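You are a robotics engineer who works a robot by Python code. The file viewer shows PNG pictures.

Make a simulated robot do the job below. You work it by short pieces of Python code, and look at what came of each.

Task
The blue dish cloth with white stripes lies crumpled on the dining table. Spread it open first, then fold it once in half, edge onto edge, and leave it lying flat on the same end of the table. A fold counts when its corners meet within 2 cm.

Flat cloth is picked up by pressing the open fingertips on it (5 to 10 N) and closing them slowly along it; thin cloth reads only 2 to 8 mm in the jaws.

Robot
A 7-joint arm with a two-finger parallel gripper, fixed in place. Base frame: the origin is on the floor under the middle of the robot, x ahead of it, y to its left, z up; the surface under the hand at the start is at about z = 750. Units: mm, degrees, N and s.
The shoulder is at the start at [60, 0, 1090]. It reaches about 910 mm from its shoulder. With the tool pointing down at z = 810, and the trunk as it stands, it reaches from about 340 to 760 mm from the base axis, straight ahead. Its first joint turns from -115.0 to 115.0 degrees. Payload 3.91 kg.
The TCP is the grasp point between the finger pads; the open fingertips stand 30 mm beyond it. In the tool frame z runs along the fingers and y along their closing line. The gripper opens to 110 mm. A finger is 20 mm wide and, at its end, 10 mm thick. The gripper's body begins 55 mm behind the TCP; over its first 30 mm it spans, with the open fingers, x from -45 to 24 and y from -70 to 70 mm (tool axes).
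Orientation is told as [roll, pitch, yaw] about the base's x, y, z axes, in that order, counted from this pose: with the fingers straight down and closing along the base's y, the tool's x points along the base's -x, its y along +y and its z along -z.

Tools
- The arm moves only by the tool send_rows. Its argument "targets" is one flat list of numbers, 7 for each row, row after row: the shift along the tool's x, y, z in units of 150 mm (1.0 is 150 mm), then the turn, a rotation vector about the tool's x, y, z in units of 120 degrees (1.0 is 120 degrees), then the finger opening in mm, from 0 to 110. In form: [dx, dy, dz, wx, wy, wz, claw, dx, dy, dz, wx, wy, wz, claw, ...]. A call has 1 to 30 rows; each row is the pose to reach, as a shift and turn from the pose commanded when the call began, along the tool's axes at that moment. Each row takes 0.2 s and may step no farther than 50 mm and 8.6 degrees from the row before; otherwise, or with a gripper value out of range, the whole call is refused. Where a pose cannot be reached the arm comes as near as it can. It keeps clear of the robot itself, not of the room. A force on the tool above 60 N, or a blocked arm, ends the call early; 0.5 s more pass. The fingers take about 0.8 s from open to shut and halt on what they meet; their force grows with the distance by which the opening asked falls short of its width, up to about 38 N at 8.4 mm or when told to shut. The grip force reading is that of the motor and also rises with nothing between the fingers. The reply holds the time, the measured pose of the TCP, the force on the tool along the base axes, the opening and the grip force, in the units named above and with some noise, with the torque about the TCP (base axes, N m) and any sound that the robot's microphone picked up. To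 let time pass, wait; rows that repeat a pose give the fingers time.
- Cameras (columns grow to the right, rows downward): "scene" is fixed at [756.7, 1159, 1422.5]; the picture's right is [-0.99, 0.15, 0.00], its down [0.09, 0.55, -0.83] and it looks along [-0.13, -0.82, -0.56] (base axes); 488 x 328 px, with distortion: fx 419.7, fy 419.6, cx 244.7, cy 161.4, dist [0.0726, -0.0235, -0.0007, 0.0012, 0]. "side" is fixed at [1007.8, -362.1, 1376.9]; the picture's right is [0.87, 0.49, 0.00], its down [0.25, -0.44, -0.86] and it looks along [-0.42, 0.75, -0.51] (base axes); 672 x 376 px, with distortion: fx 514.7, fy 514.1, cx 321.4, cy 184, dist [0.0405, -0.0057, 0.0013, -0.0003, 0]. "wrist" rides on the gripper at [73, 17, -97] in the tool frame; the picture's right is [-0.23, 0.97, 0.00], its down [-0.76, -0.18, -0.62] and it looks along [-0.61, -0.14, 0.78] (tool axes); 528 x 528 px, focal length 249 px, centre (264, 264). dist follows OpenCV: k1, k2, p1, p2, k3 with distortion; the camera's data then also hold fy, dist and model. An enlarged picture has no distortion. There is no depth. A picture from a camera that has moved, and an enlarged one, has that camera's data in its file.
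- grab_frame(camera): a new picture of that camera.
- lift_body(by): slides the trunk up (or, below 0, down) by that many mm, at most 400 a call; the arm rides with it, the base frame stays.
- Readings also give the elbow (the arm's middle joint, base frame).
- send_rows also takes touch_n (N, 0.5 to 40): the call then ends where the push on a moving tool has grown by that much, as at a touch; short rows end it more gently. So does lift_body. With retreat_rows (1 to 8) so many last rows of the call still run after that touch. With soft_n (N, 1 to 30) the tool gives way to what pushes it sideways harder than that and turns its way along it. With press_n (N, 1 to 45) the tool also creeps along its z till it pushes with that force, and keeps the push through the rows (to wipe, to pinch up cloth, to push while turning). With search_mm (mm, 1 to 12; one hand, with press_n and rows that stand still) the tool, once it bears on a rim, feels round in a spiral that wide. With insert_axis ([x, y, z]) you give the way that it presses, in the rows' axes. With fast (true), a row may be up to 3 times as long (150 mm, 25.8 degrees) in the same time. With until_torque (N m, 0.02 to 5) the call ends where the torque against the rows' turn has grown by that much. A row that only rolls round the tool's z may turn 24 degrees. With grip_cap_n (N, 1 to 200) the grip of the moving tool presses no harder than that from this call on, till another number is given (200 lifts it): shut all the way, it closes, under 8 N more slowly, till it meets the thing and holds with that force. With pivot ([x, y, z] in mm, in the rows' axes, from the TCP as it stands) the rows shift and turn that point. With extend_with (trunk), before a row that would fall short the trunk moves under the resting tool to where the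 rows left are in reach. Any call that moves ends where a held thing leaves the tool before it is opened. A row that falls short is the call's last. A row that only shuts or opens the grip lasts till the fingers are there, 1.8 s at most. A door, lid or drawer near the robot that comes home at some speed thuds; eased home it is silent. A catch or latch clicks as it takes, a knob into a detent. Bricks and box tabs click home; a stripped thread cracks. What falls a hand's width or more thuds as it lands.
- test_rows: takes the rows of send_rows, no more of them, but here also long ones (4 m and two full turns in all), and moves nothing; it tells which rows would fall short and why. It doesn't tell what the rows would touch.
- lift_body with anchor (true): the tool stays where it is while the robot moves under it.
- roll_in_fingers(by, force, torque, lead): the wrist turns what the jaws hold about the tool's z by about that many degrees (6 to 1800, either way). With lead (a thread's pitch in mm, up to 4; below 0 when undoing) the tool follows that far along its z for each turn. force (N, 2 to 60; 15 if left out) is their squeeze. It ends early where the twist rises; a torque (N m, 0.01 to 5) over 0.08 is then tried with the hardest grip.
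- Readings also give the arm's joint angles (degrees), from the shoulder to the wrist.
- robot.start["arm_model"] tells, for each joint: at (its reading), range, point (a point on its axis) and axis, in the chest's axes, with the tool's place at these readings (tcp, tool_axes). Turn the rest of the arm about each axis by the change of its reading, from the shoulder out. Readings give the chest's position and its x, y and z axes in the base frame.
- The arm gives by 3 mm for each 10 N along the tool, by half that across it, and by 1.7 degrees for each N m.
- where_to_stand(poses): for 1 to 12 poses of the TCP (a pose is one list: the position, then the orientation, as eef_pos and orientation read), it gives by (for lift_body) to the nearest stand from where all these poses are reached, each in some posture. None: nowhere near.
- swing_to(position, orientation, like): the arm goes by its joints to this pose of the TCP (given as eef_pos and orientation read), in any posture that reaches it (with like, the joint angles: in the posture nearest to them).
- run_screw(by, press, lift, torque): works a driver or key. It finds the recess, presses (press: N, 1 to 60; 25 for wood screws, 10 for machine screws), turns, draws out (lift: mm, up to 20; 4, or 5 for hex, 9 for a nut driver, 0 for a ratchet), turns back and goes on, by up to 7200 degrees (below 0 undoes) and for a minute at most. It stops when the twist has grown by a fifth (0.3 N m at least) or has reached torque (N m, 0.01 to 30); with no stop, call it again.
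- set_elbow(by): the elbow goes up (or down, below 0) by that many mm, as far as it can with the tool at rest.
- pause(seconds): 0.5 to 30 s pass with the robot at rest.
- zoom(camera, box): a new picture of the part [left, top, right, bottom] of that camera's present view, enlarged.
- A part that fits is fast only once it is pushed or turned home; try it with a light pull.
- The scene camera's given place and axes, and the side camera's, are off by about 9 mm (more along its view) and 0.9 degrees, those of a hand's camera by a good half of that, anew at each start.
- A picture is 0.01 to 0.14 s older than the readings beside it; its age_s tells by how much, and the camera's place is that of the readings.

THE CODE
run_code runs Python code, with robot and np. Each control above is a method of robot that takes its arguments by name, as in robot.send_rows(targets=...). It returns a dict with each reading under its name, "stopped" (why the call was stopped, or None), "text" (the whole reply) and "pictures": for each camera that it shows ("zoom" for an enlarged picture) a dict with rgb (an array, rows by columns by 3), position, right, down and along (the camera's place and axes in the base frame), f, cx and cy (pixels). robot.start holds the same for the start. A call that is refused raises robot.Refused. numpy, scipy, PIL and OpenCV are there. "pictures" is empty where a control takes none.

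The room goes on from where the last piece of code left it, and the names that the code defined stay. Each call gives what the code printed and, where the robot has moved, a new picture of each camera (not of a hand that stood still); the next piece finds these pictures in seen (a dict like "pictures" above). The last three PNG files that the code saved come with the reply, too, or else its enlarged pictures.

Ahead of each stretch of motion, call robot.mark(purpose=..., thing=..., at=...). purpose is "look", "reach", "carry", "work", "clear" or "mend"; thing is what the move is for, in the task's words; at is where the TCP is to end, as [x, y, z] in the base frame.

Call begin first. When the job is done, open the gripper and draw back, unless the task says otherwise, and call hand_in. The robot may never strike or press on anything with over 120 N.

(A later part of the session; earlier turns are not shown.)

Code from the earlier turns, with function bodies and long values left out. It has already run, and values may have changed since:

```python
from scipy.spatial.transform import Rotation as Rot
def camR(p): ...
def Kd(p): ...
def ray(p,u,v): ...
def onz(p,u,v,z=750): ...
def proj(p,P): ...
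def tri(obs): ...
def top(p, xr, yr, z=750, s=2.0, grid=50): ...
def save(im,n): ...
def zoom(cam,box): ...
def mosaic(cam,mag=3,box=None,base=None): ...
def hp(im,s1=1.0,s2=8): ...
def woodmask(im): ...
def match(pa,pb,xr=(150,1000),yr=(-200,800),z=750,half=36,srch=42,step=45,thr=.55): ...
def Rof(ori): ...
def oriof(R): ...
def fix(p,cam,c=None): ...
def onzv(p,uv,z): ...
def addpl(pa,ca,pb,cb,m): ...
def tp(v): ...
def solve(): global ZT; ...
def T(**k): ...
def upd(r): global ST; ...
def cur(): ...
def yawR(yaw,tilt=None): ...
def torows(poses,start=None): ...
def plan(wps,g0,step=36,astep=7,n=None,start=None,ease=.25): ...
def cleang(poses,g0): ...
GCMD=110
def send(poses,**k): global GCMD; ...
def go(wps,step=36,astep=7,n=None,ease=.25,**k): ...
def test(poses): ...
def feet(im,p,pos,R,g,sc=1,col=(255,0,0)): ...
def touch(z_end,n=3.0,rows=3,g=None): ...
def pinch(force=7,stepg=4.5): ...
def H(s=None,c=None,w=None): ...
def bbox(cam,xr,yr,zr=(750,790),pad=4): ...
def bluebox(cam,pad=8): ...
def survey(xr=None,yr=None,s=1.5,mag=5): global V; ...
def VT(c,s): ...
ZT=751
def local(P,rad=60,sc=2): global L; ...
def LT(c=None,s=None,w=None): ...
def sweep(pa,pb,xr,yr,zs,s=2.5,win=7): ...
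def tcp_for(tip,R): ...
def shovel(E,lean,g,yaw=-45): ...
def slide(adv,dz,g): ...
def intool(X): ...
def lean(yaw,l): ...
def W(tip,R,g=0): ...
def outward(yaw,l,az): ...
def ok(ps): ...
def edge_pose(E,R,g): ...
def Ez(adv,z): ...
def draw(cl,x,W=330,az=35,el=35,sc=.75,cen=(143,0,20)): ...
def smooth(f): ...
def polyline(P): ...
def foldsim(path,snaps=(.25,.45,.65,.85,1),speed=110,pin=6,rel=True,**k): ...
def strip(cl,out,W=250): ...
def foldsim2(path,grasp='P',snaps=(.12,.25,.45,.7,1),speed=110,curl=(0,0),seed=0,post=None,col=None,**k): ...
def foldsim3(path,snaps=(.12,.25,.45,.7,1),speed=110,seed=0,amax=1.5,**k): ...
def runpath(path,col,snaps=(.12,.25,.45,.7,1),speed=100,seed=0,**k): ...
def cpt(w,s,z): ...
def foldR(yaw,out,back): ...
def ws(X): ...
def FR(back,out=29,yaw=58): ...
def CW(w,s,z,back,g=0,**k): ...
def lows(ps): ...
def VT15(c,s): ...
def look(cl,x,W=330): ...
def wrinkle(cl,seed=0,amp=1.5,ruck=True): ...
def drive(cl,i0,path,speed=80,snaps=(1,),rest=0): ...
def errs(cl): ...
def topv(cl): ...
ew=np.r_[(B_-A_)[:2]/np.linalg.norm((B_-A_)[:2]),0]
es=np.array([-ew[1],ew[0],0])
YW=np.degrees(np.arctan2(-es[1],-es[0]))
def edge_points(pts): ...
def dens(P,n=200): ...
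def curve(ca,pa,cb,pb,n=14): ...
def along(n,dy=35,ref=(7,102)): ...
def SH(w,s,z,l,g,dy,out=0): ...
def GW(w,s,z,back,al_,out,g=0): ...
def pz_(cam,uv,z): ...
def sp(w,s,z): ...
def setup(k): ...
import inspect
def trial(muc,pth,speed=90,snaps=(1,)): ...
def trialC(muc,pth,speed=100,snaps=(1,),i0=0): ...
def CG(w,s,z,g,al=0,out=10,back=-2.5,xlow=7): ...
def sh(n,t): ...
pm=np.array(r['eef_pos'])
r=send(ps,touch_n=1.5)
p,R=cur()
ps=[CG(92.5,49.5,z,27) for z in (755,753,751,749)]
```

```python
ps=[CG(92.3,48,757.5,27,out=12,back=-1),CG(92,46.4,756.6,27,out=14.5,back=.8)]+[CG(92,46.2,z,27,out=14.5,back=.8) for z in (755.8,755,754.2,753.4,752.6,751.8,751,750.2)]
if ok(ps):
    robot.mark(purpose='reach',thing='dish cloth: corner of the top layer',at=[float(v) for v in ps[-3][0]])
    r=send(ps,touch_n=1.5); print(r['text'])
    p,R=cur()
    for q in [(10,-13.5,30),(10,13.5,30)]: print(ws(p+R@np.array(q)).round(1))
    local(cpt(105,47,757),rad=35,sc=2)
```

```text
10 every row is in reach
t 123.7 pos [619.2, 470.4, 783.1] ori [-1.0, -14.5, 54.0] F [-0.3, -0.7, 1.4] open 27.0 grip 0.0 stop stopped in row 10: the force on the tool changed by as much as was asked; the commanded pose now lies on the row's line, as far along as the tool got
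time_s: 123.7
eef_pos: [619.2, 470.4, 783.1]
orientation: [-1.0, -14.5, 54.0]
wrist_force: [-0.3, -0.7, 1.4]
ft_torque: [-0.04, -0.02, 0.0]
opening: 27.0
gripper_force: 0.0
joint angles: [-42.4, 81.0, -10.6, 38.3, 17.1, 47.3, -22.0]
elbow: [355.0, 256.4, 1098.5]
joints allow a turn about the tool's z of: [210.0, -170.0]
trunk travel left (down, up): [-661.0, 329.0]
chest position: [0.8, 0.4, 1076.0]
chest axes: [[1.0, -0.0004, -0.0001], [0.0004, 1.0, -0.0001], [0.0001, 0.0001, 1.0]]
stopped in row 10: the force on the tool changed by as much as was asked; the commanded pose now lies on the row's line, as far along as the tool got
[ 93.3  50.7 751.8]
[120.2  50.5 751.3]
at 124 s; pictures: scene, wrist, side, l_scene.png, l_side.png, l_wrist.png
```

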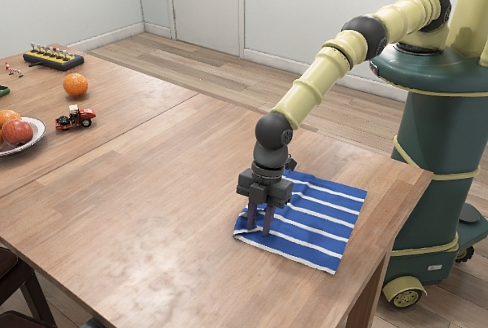

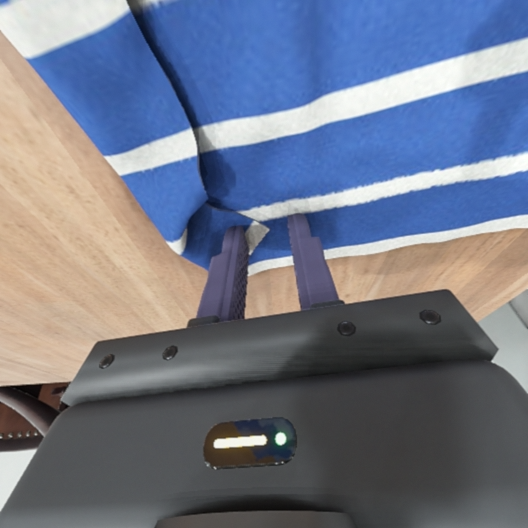

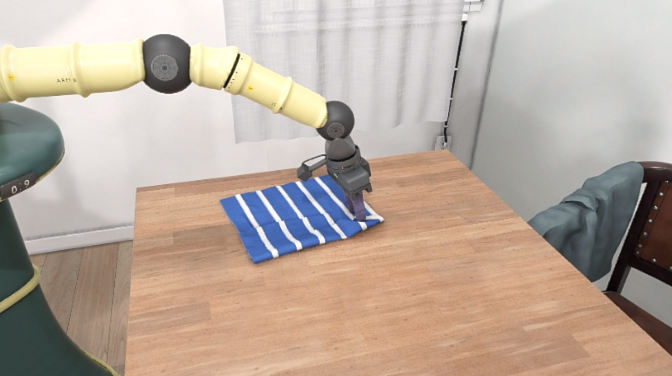

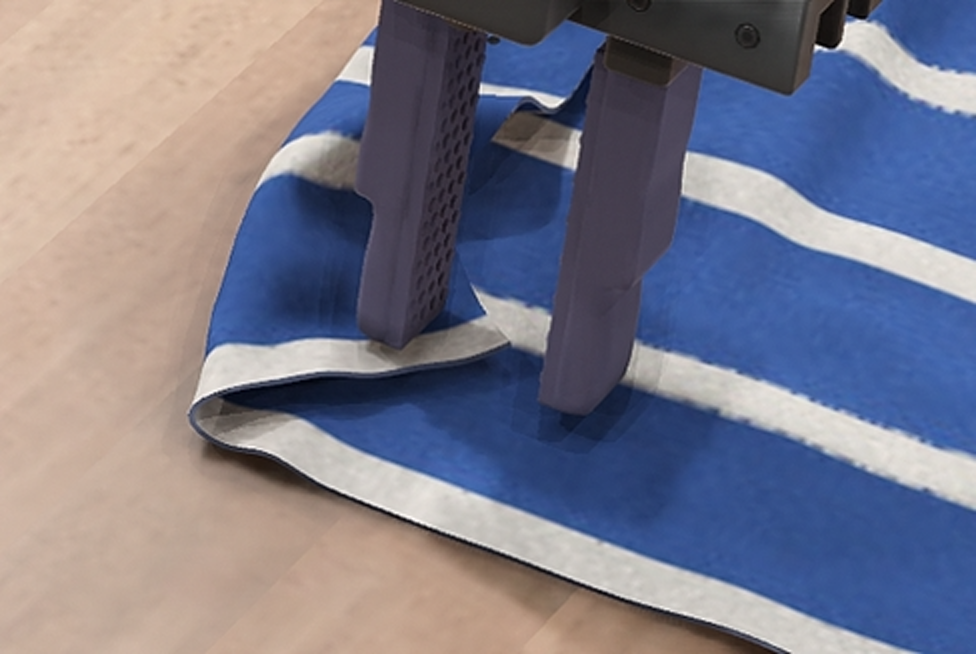

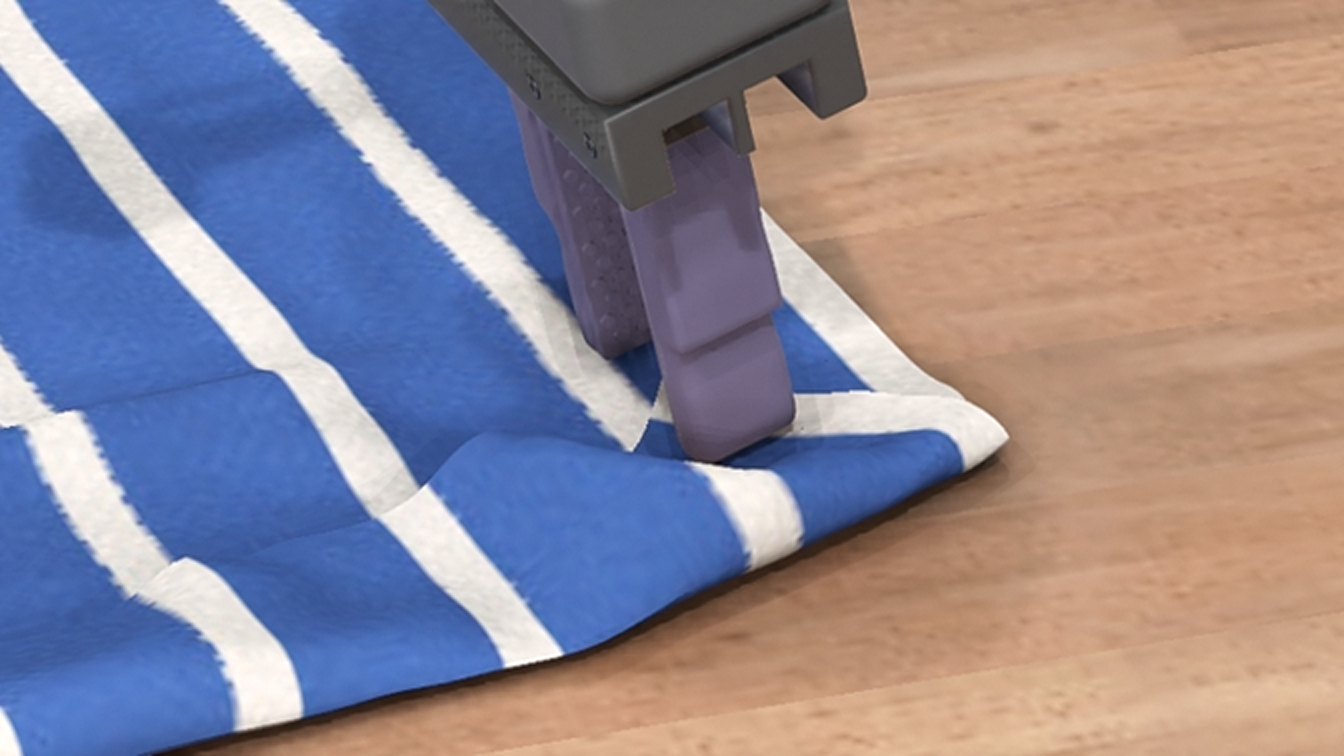

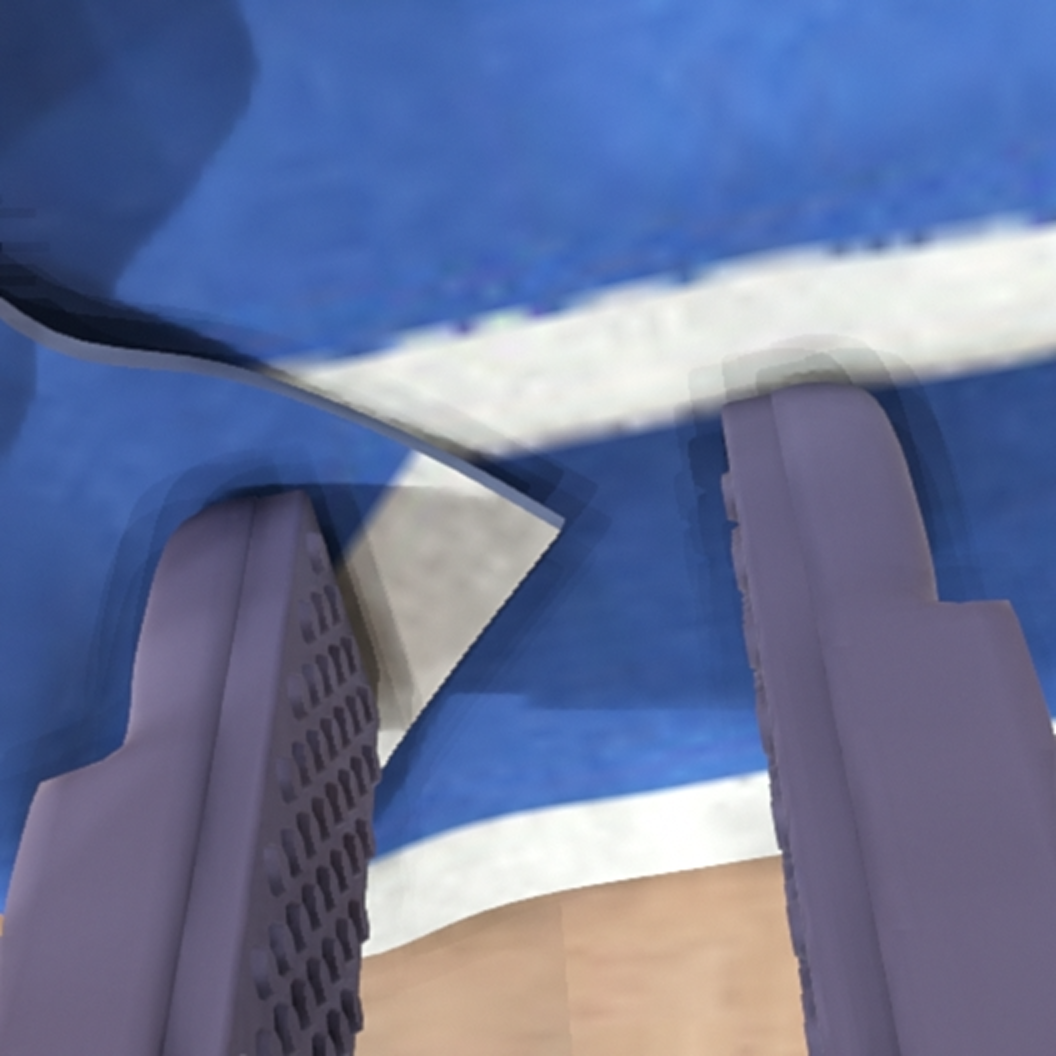

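```python
def close_in(gs,dback=0,dz=0):
    p,R=cur(); g0=GCMD; piv=p+R@np.array([10,-g0/2,30.])
    R2=Rot.from_rotvec(np.radians(dback)*np.array([R[0,0],R[1,0],0])/np.hypot(R[0,0],R[1,0])).as_matrix()@R
    out=[]; gl=[g0]+list(gs)
    for i in range(len(gl)):
        gn=gl[min(i+1,len(gl)-1)]
        out.append((piv+[0,0,dz]-R2@np.array([10,-max(gn,2)/2,30.]),R2,gl[i]))
    return out
ps=close_in([23.5,20,16.5],dback=1.6,dz=.2)
for q in ps: print([ws(q[0]+q[1]@np.array([10,y*q[2]/2,30.])).round(1) for y in (-1,1)],q[2])
```

```text
[array([ 91.5,  50.7, 752.1]), array([118.5,  50.5, 750.9])] 27
[array([ 91.5,  50.7, 752.1]), array([115. ,  50.5, 751. ])] 23.5
[array([ 91.5,  50.7, 752.1]), array([111.5,  50.6, 751.2])] 20
[array([ 93.3,  50.7, 752. ]), array([109.7,  50.6, 751.2])] 16.5
at 124 s; pictures: none, as the robot has not moved
```

```python
ps=close_in([23.5,20,16.5],dback=-1.7,dz=.2)
for q in ps: print([ws(q[0]+q[1]@np.array([10,y*q[2]/2,30.])).round(1) for y in (-1,1)],q[2])
robot.mark(purpose='reach',thing='dish cloth: pinch the corner of the top layer',at=[float(v) for v in ps[-1][0]])
r=send(ps)
p,R=cur()
for q in [(10,-8.2,30),(10,8.2,30)]: print(ws(p+R@np.array(q)).round(1))
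local(cpt(105,47,757),rad=35,sc=2)
```

```text
[array([ 91.5,  50.7, 752. ]), array([118.5,  50.5, 752.3])] 27
[array([ 91.5,  50.7, 752. ]), array([115. ,  50.5, 752.3])] 23.5
[array([ 91.5,  50.7, 752. ]), array([111.5,  50.6, 752.2])] 20
[array([ 93.3,  50.7, 752. ]), array([109.7,  50.6, 752.2])] 16.5
t 125.6 pos [624.3, 467.1, 784.7] ori [0.8, -14.5, 54.1] F [0.9, 0.3, 1.3] open 16.9 grip 0.1 stop None
[ 93.4  50.3 753. ]
[109.8  50.3 753.3]
at 126 s; pictures: scene, wrist, side, l_scene.png, l_side.png, l_wrist.png
```

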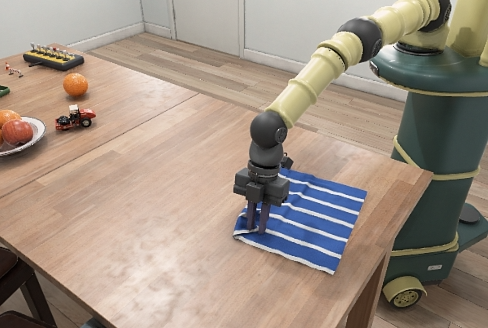

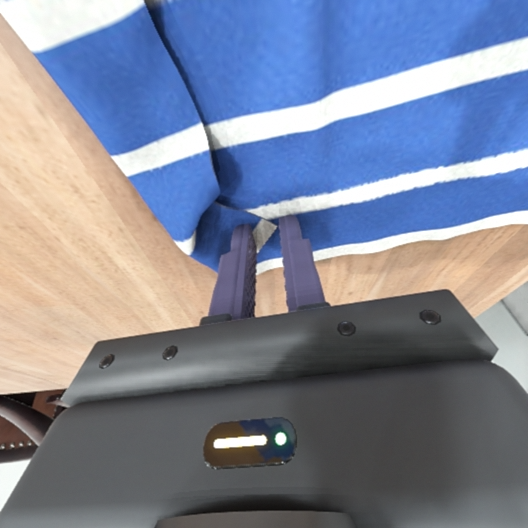

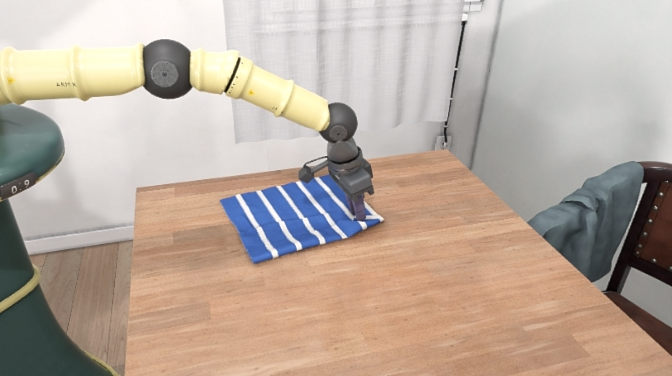

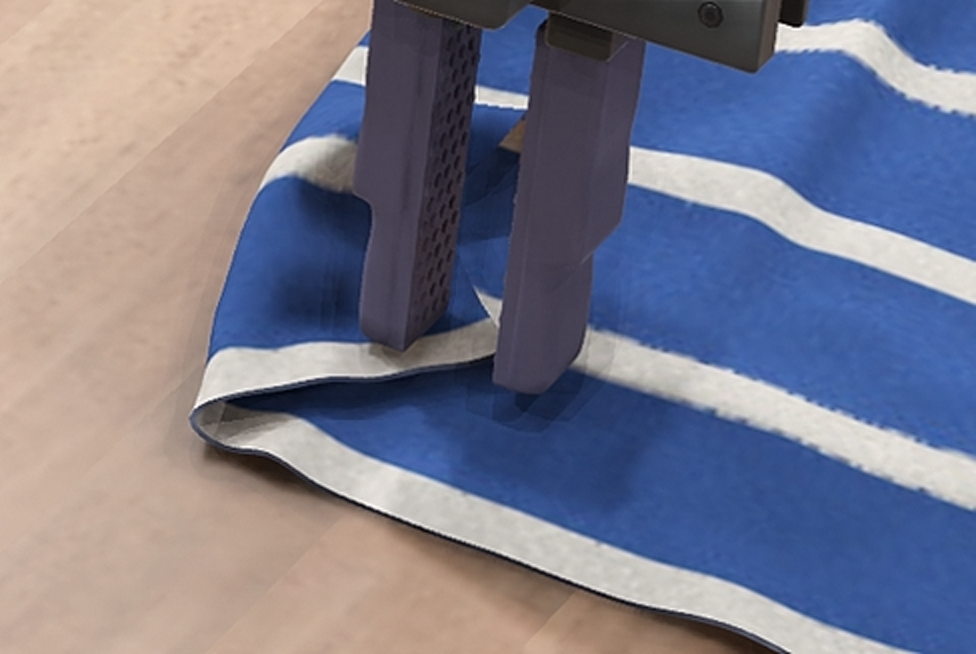

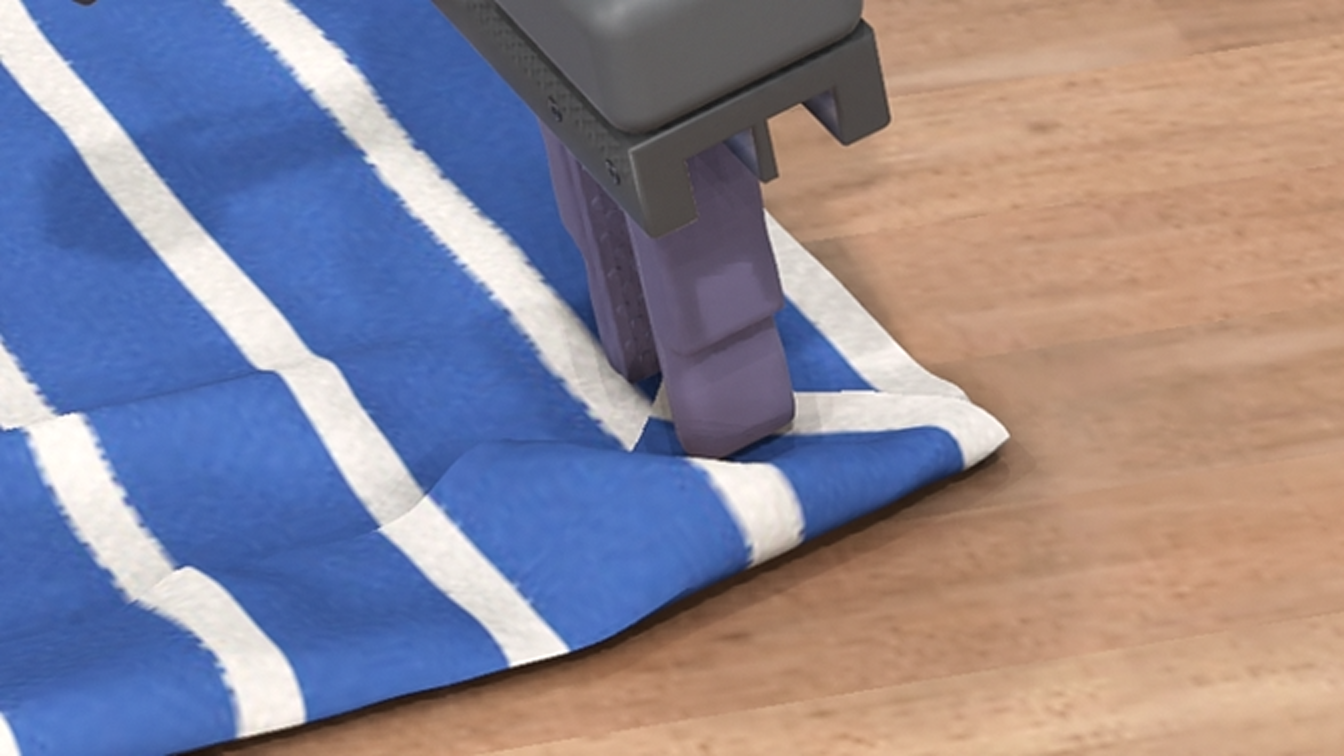

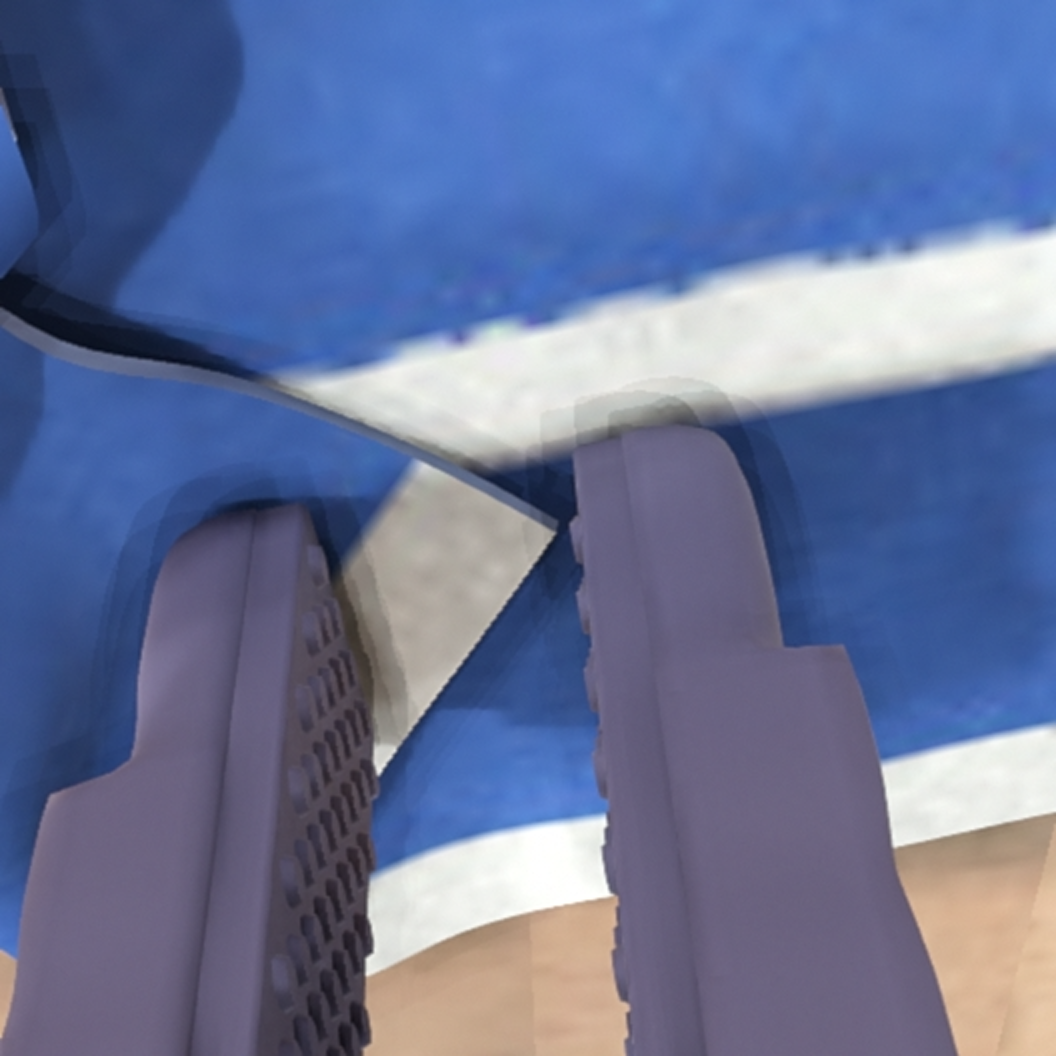

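```python
ps=close_in([13.3,10],dback=.8,dz=-.8)
robot.mark(purpose='reach',thing='dish cloth: pinch the corner of the top layer',at=[float(v) for v in ps[-1][0]])
r=send(ps)
p,R=cur()
for q in [(10,-5,30),(10,5,30)]: print(ws(p+R@np.array(q)).round(1))
local(cpt(105,47,757),rad=35,sc=2)
```

```text
t 126.5 pos [627.2, 463.6, 783.4] ori [-0.3, -14.6, 54.3] F [1.0, -0.2, 2.8] open 9.4 grip 0.1 stop None
[ 91.6  51.4 751.9]
[101.6  51.4 751.8]
at 127 s; pictures: scene, wrist, side, l_scene.png, l_side.png, l_wrist.png
```

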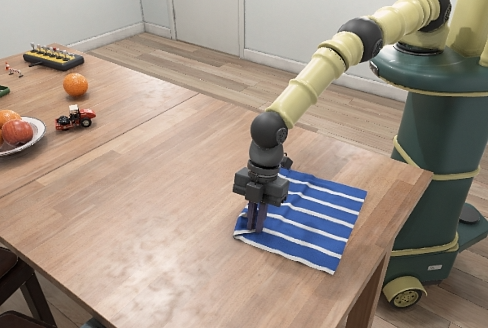

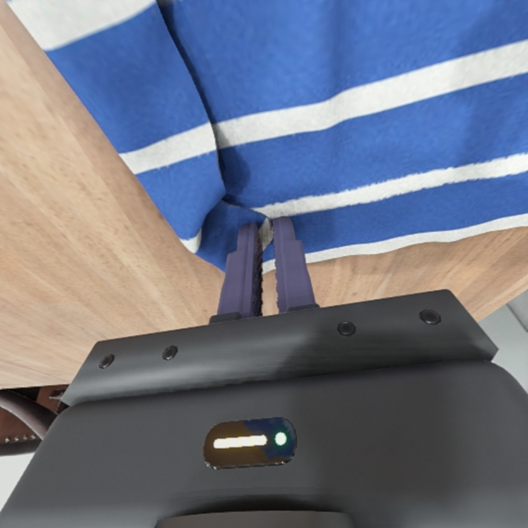

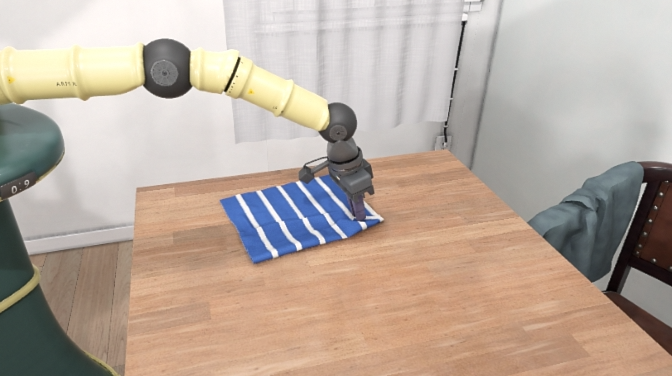

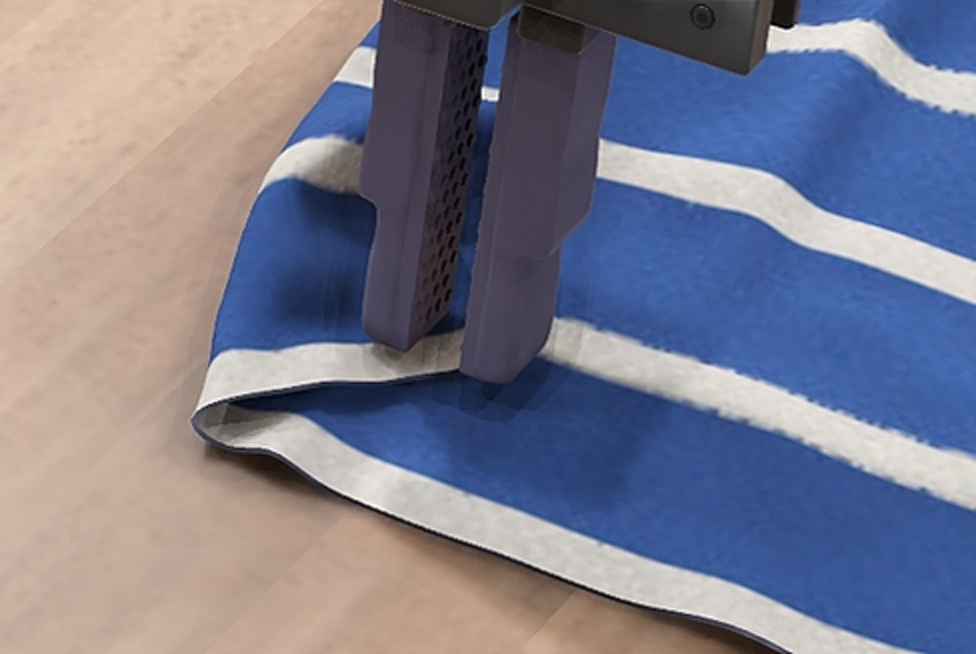

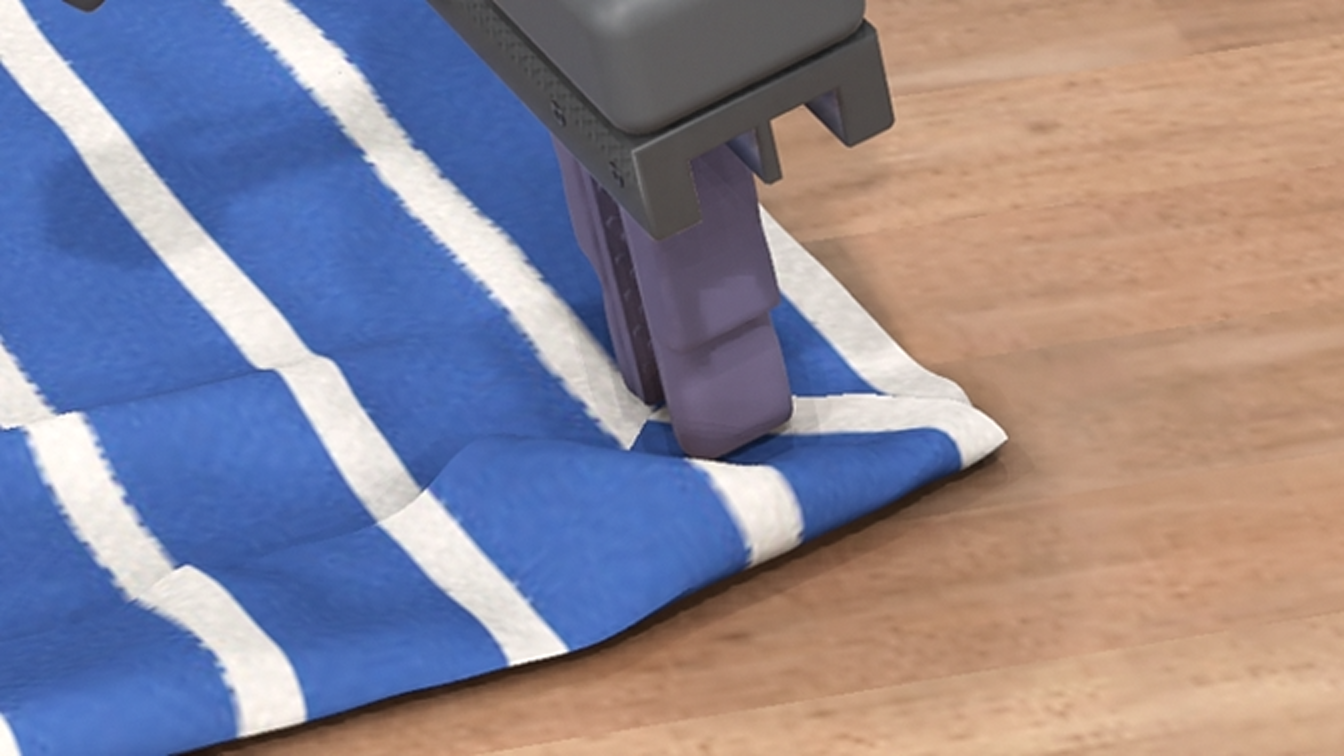

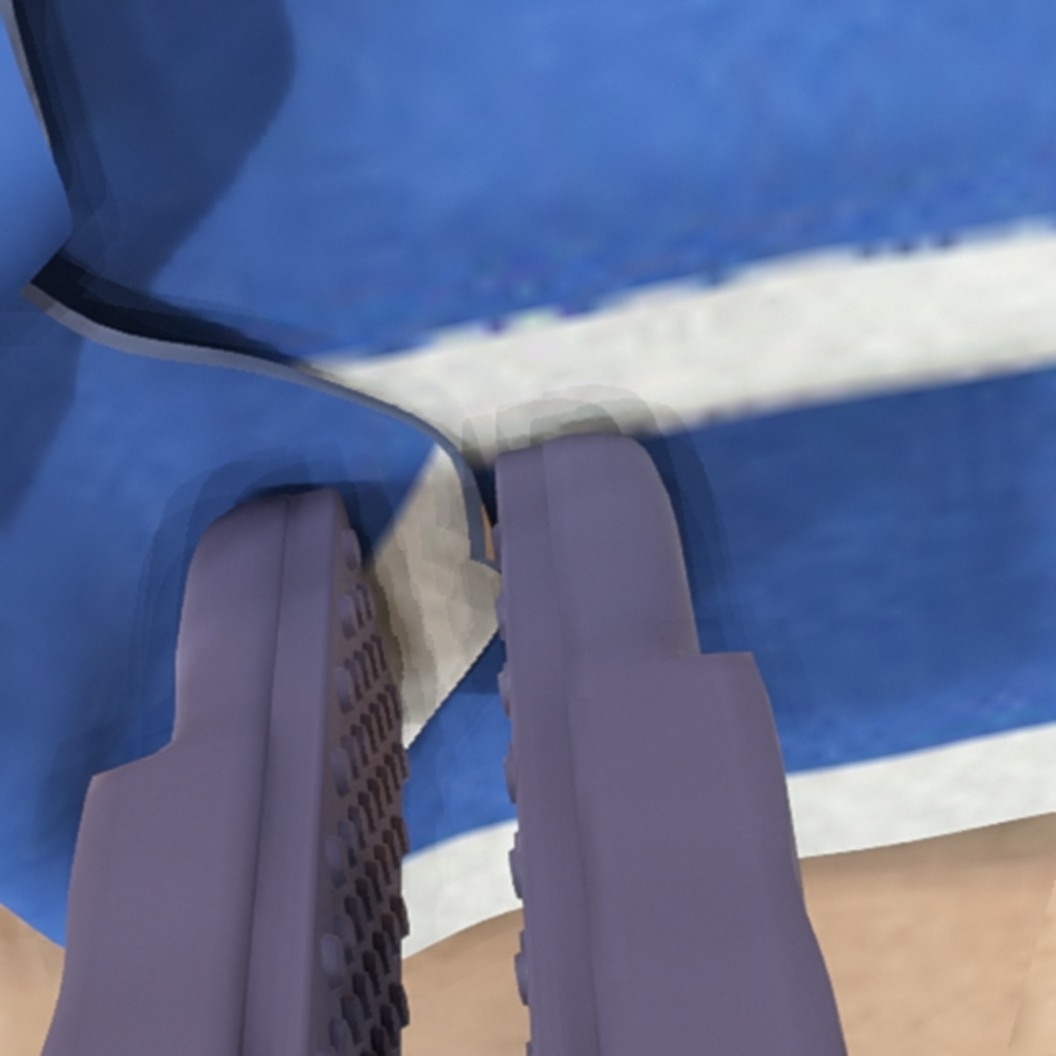

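```python
ps=close_in([6,2.8,0],dback=0,dz=.3)
ps+= [ps[-1]]
robot.mark(purpose='reach',thing='dish cloth: pinch the corner of the top layer',at=[float(v) for v in ps[-1][0]])
r=send(ps)
if r['opening']>0.8:
    p,R=cur()
    R2=FR(8,16,YW-3); c=p+R@np.array([3,0,30.])
    ps=plan([(c+ew*3-es*3+[0,0,15]-R2@np.array([3,0,30.]),R2,0)],0,step=7)
    if ok(ps):
        robot.mark(purpose='work',thing='dish cloth: lift the corner to fold',at=[float(v) for v in ps[-1][0]])
        r=send(ps)
local(cpt(100,45,760),rad=45,sc=2)
```

```text
t 128.8 pos [628.1, 463.4, 782.8] ori [-0.2, -14.9, 54.3] F [-0.1, 0.0, 3.8] open 1.1 grip 38.1 stop None
4 every row is in reach
t 130.2 pos [626.2, 469.5, 797.5] ori [-8.1, -15.8, 53.2] F [0.2, -0.1, 0.4] open 1.1 grip 37.6 stop None
at 130 s; pictures: scene, wrist, side, l_scene.png, l_side.png, l_wrist.png
```

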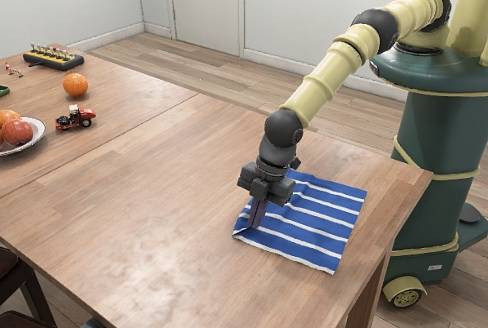

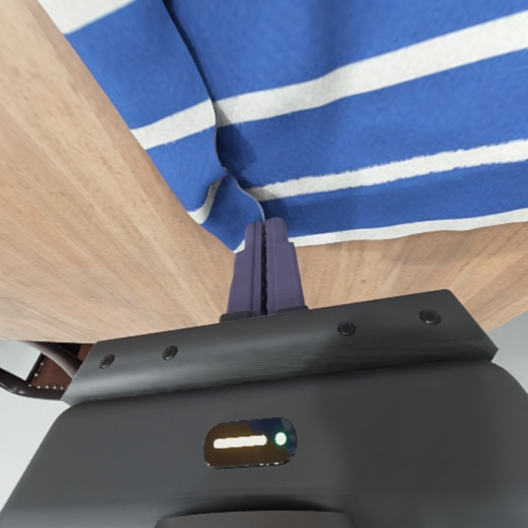

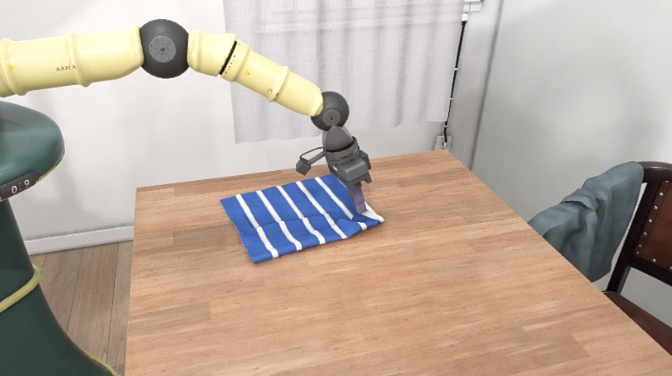

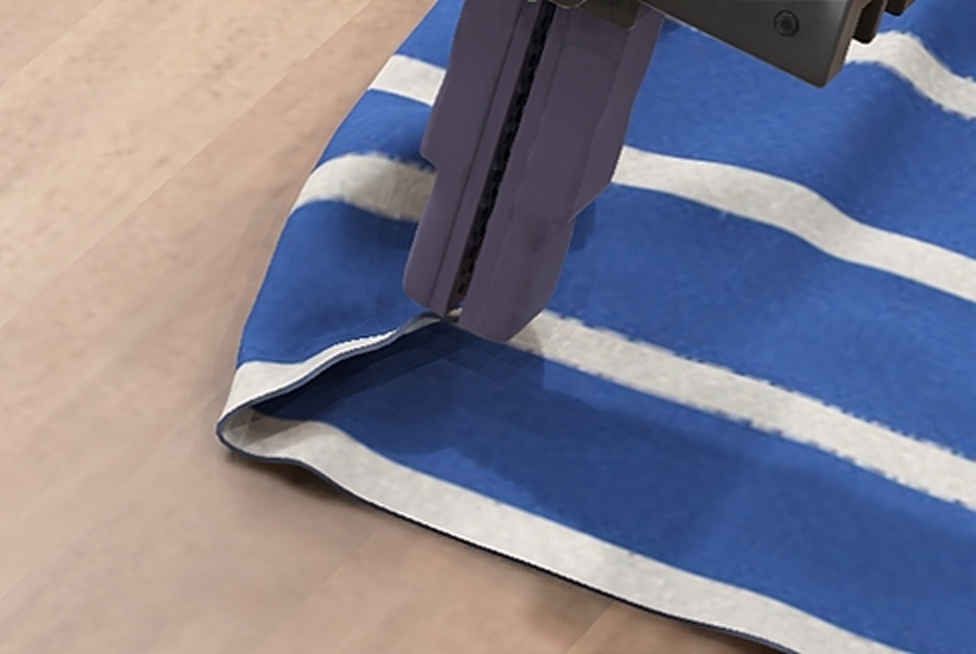

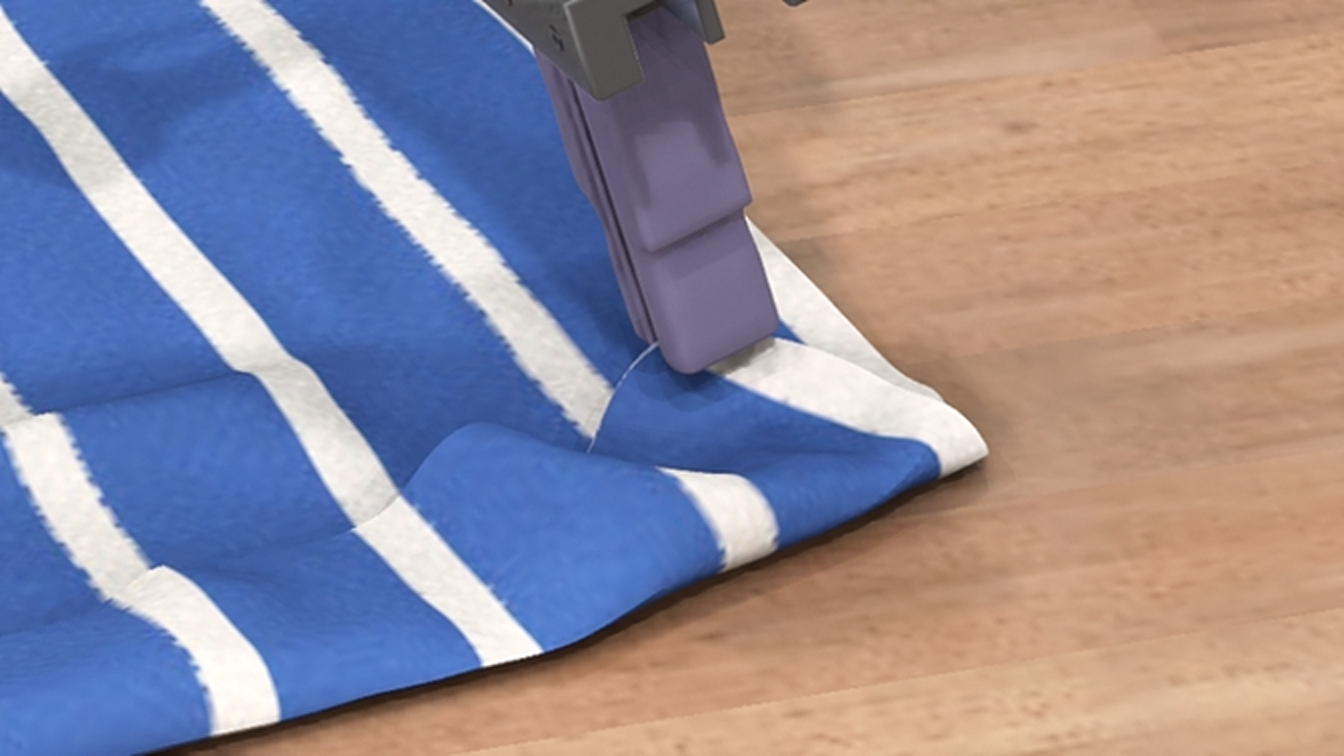

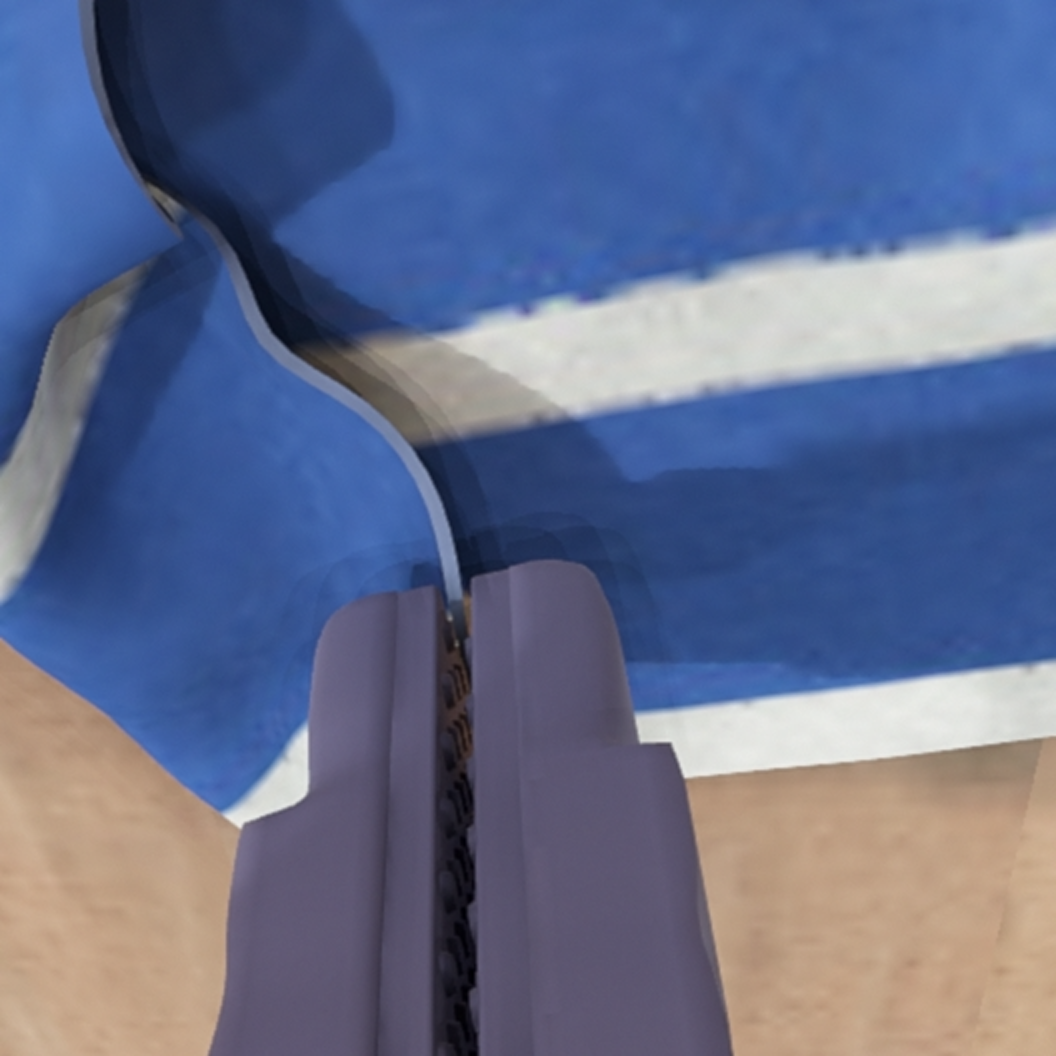

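```python
CT=np.array([5,0,25.])
p,R=cur(); print(ws(p+R@CT))
def leg(ds=0): return [GW(108,18+ds,775,16,-4,23),GW(124,-2+ds,775,22,-6,28),GW(146,-7+ds,775,24,-6,28),GW(170,-7+ds,775,25,-6,28)]
ok(plan(leg(-14),0,step=14))
ps=plan(leg(),0,step=14,astep=5)
print(lows(ps))
if ok(ps):
    robot.mark(purpose='work',thing='dish cloth: fold, leading the corner along the white edge',at=[float(v) for v in ps[-1][0]])
    r=send(ps); p,R=cur(); print(ws(p+R@CT)); print(r['text'][-420:])
    V={}
    V['scene']=fix(mosaic('scene',6,[225,150,375,280]),'scene')
    V['side']=fix(mosaic('side',6,[210,165,400,290]),'side')
    save(V['scene']['rgb'],'v_scene.png'); save(V['side']['rgb'],'v_side.png')
```

```text
[ 97.5  43.2 772.3]
11 every row is in reach
{'finger': [765, 765, 766, 765, 765, 764, 764, 764, 764, 764], 'body': [834, 830, 824, 818, 811, 808, 806, 805, 805, 805], 'cam': [846, 841, 832, 823, 814, 810, 809, 809, 808, 808]}
10 every row is in reach
t 133.3 pos [587.2, 554.7, 796.1] ori [-27.9, -25.1, 61.3] F [-0.1, -0.7, -0.7] open 1.1 grip 37.3 stop None
[171.4  -7.6 774. ]
 -25.1, 61.3]
wrist_force: [-0.1, -0.7, -0.7]
ft_torque: [-0.01, 0.05, 0.0]
opening: 1.1
gripper_force: 37.3
joint angles: [-63.7, 83.9, -34.5, 43.1, 8.3, 31.5, 5.5]
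elbow: [253.6, 341.2, 1087.9]
joints allow a turn about the tool's z of: [190.0, -200.0]
trunk travel left (down, up): [-661.0, 329.0]
chest position: [0.7, 0.6, 1076.0]
chest axes: [[1.0, -0.0011, -0.0002], [0.0011, 1.0, -0.0003], [0.0002, 0.0003, 1.0]]
at 133 s; pictures: scene, wrist, side, v_scene.png, v_side.png
```

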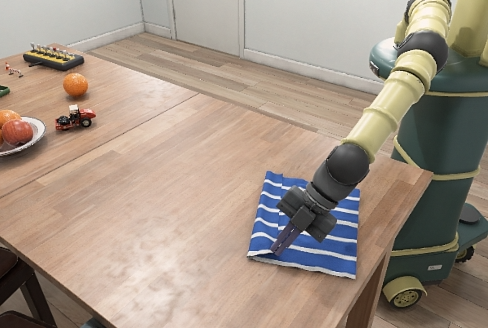

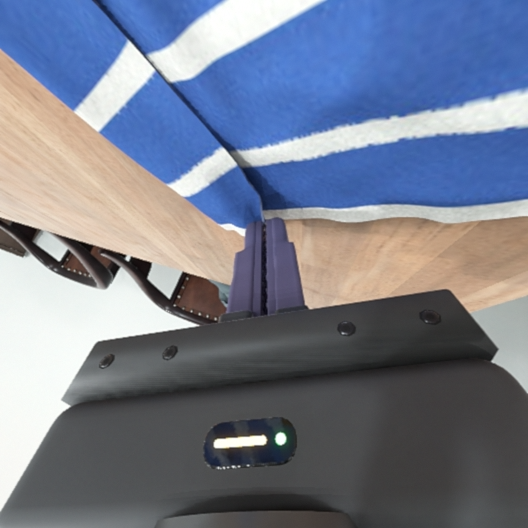

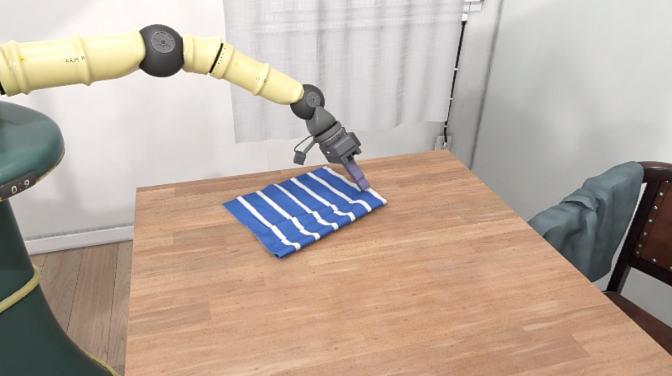

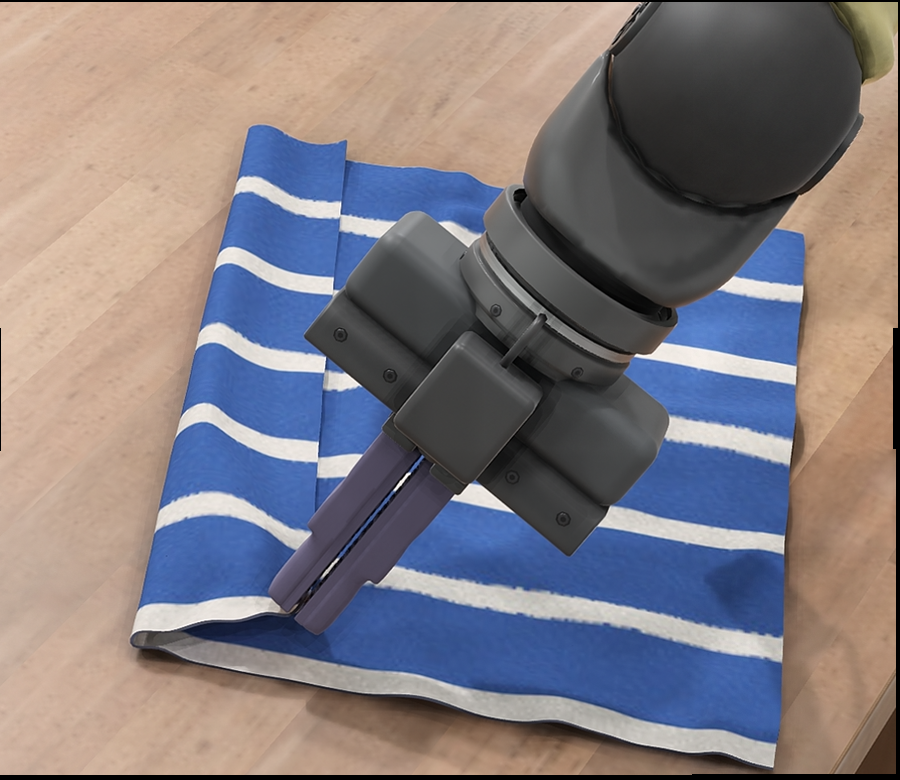

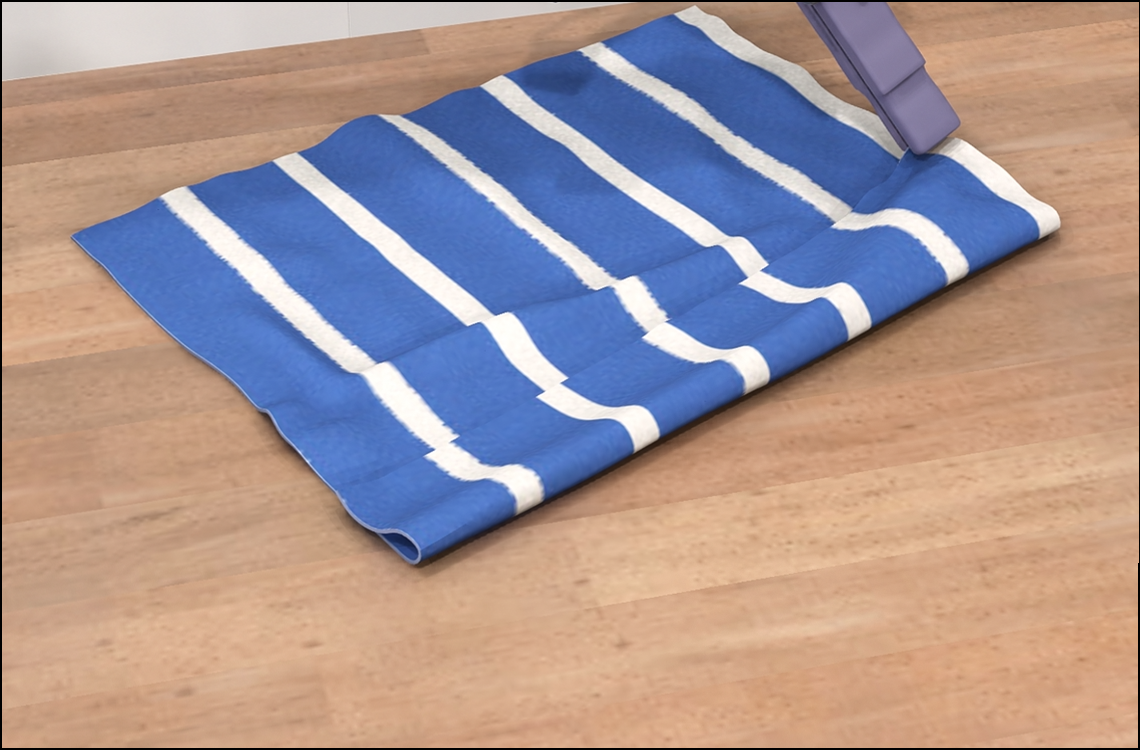

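```python
def shb(n,t): print(n,t[0].round(1),ws(t[0]).round(1),t[1]); return t[0]
Bn=shb('B',VT((804,233),(72,236)))
Dn=shb('D',VT((773,767),(695,6)))
An=shb('A',VT((347,141),(342,503)))
shb('creaseC',VT((131,641),(1061,221)))
shb('creaseA',VT((249,131),(421,550)))
for c in V: pass
xr=(280,720); yr=(230,690)
save(np.hstack([top(V[c],xr,yr,ZT+2,1.5) for c in V]),'v_top.png')
local(An,rad=50)
```

```text
B [343.5 364.9 751.8] [269.6 295.  751.8] [0.6, 0.6]
D [457.4 632.  753.4] [332.9  11.6 753.4] [0.2, 0.2]
A [521.6 279.6 756.6] [ 75.1 260.4 756.6] [2.0, 2.0]
creaseC [657.7 549.8 757.5] [122.4 -38.5 757.5] [0.1, 0.1]
creaseA [561.5 268.4 759.8] [ 36.2 246.2 759.8] [0.0, 0.0]
at 133 s; pictures: l_scene.png, l_side.png, l_wrist.png
```

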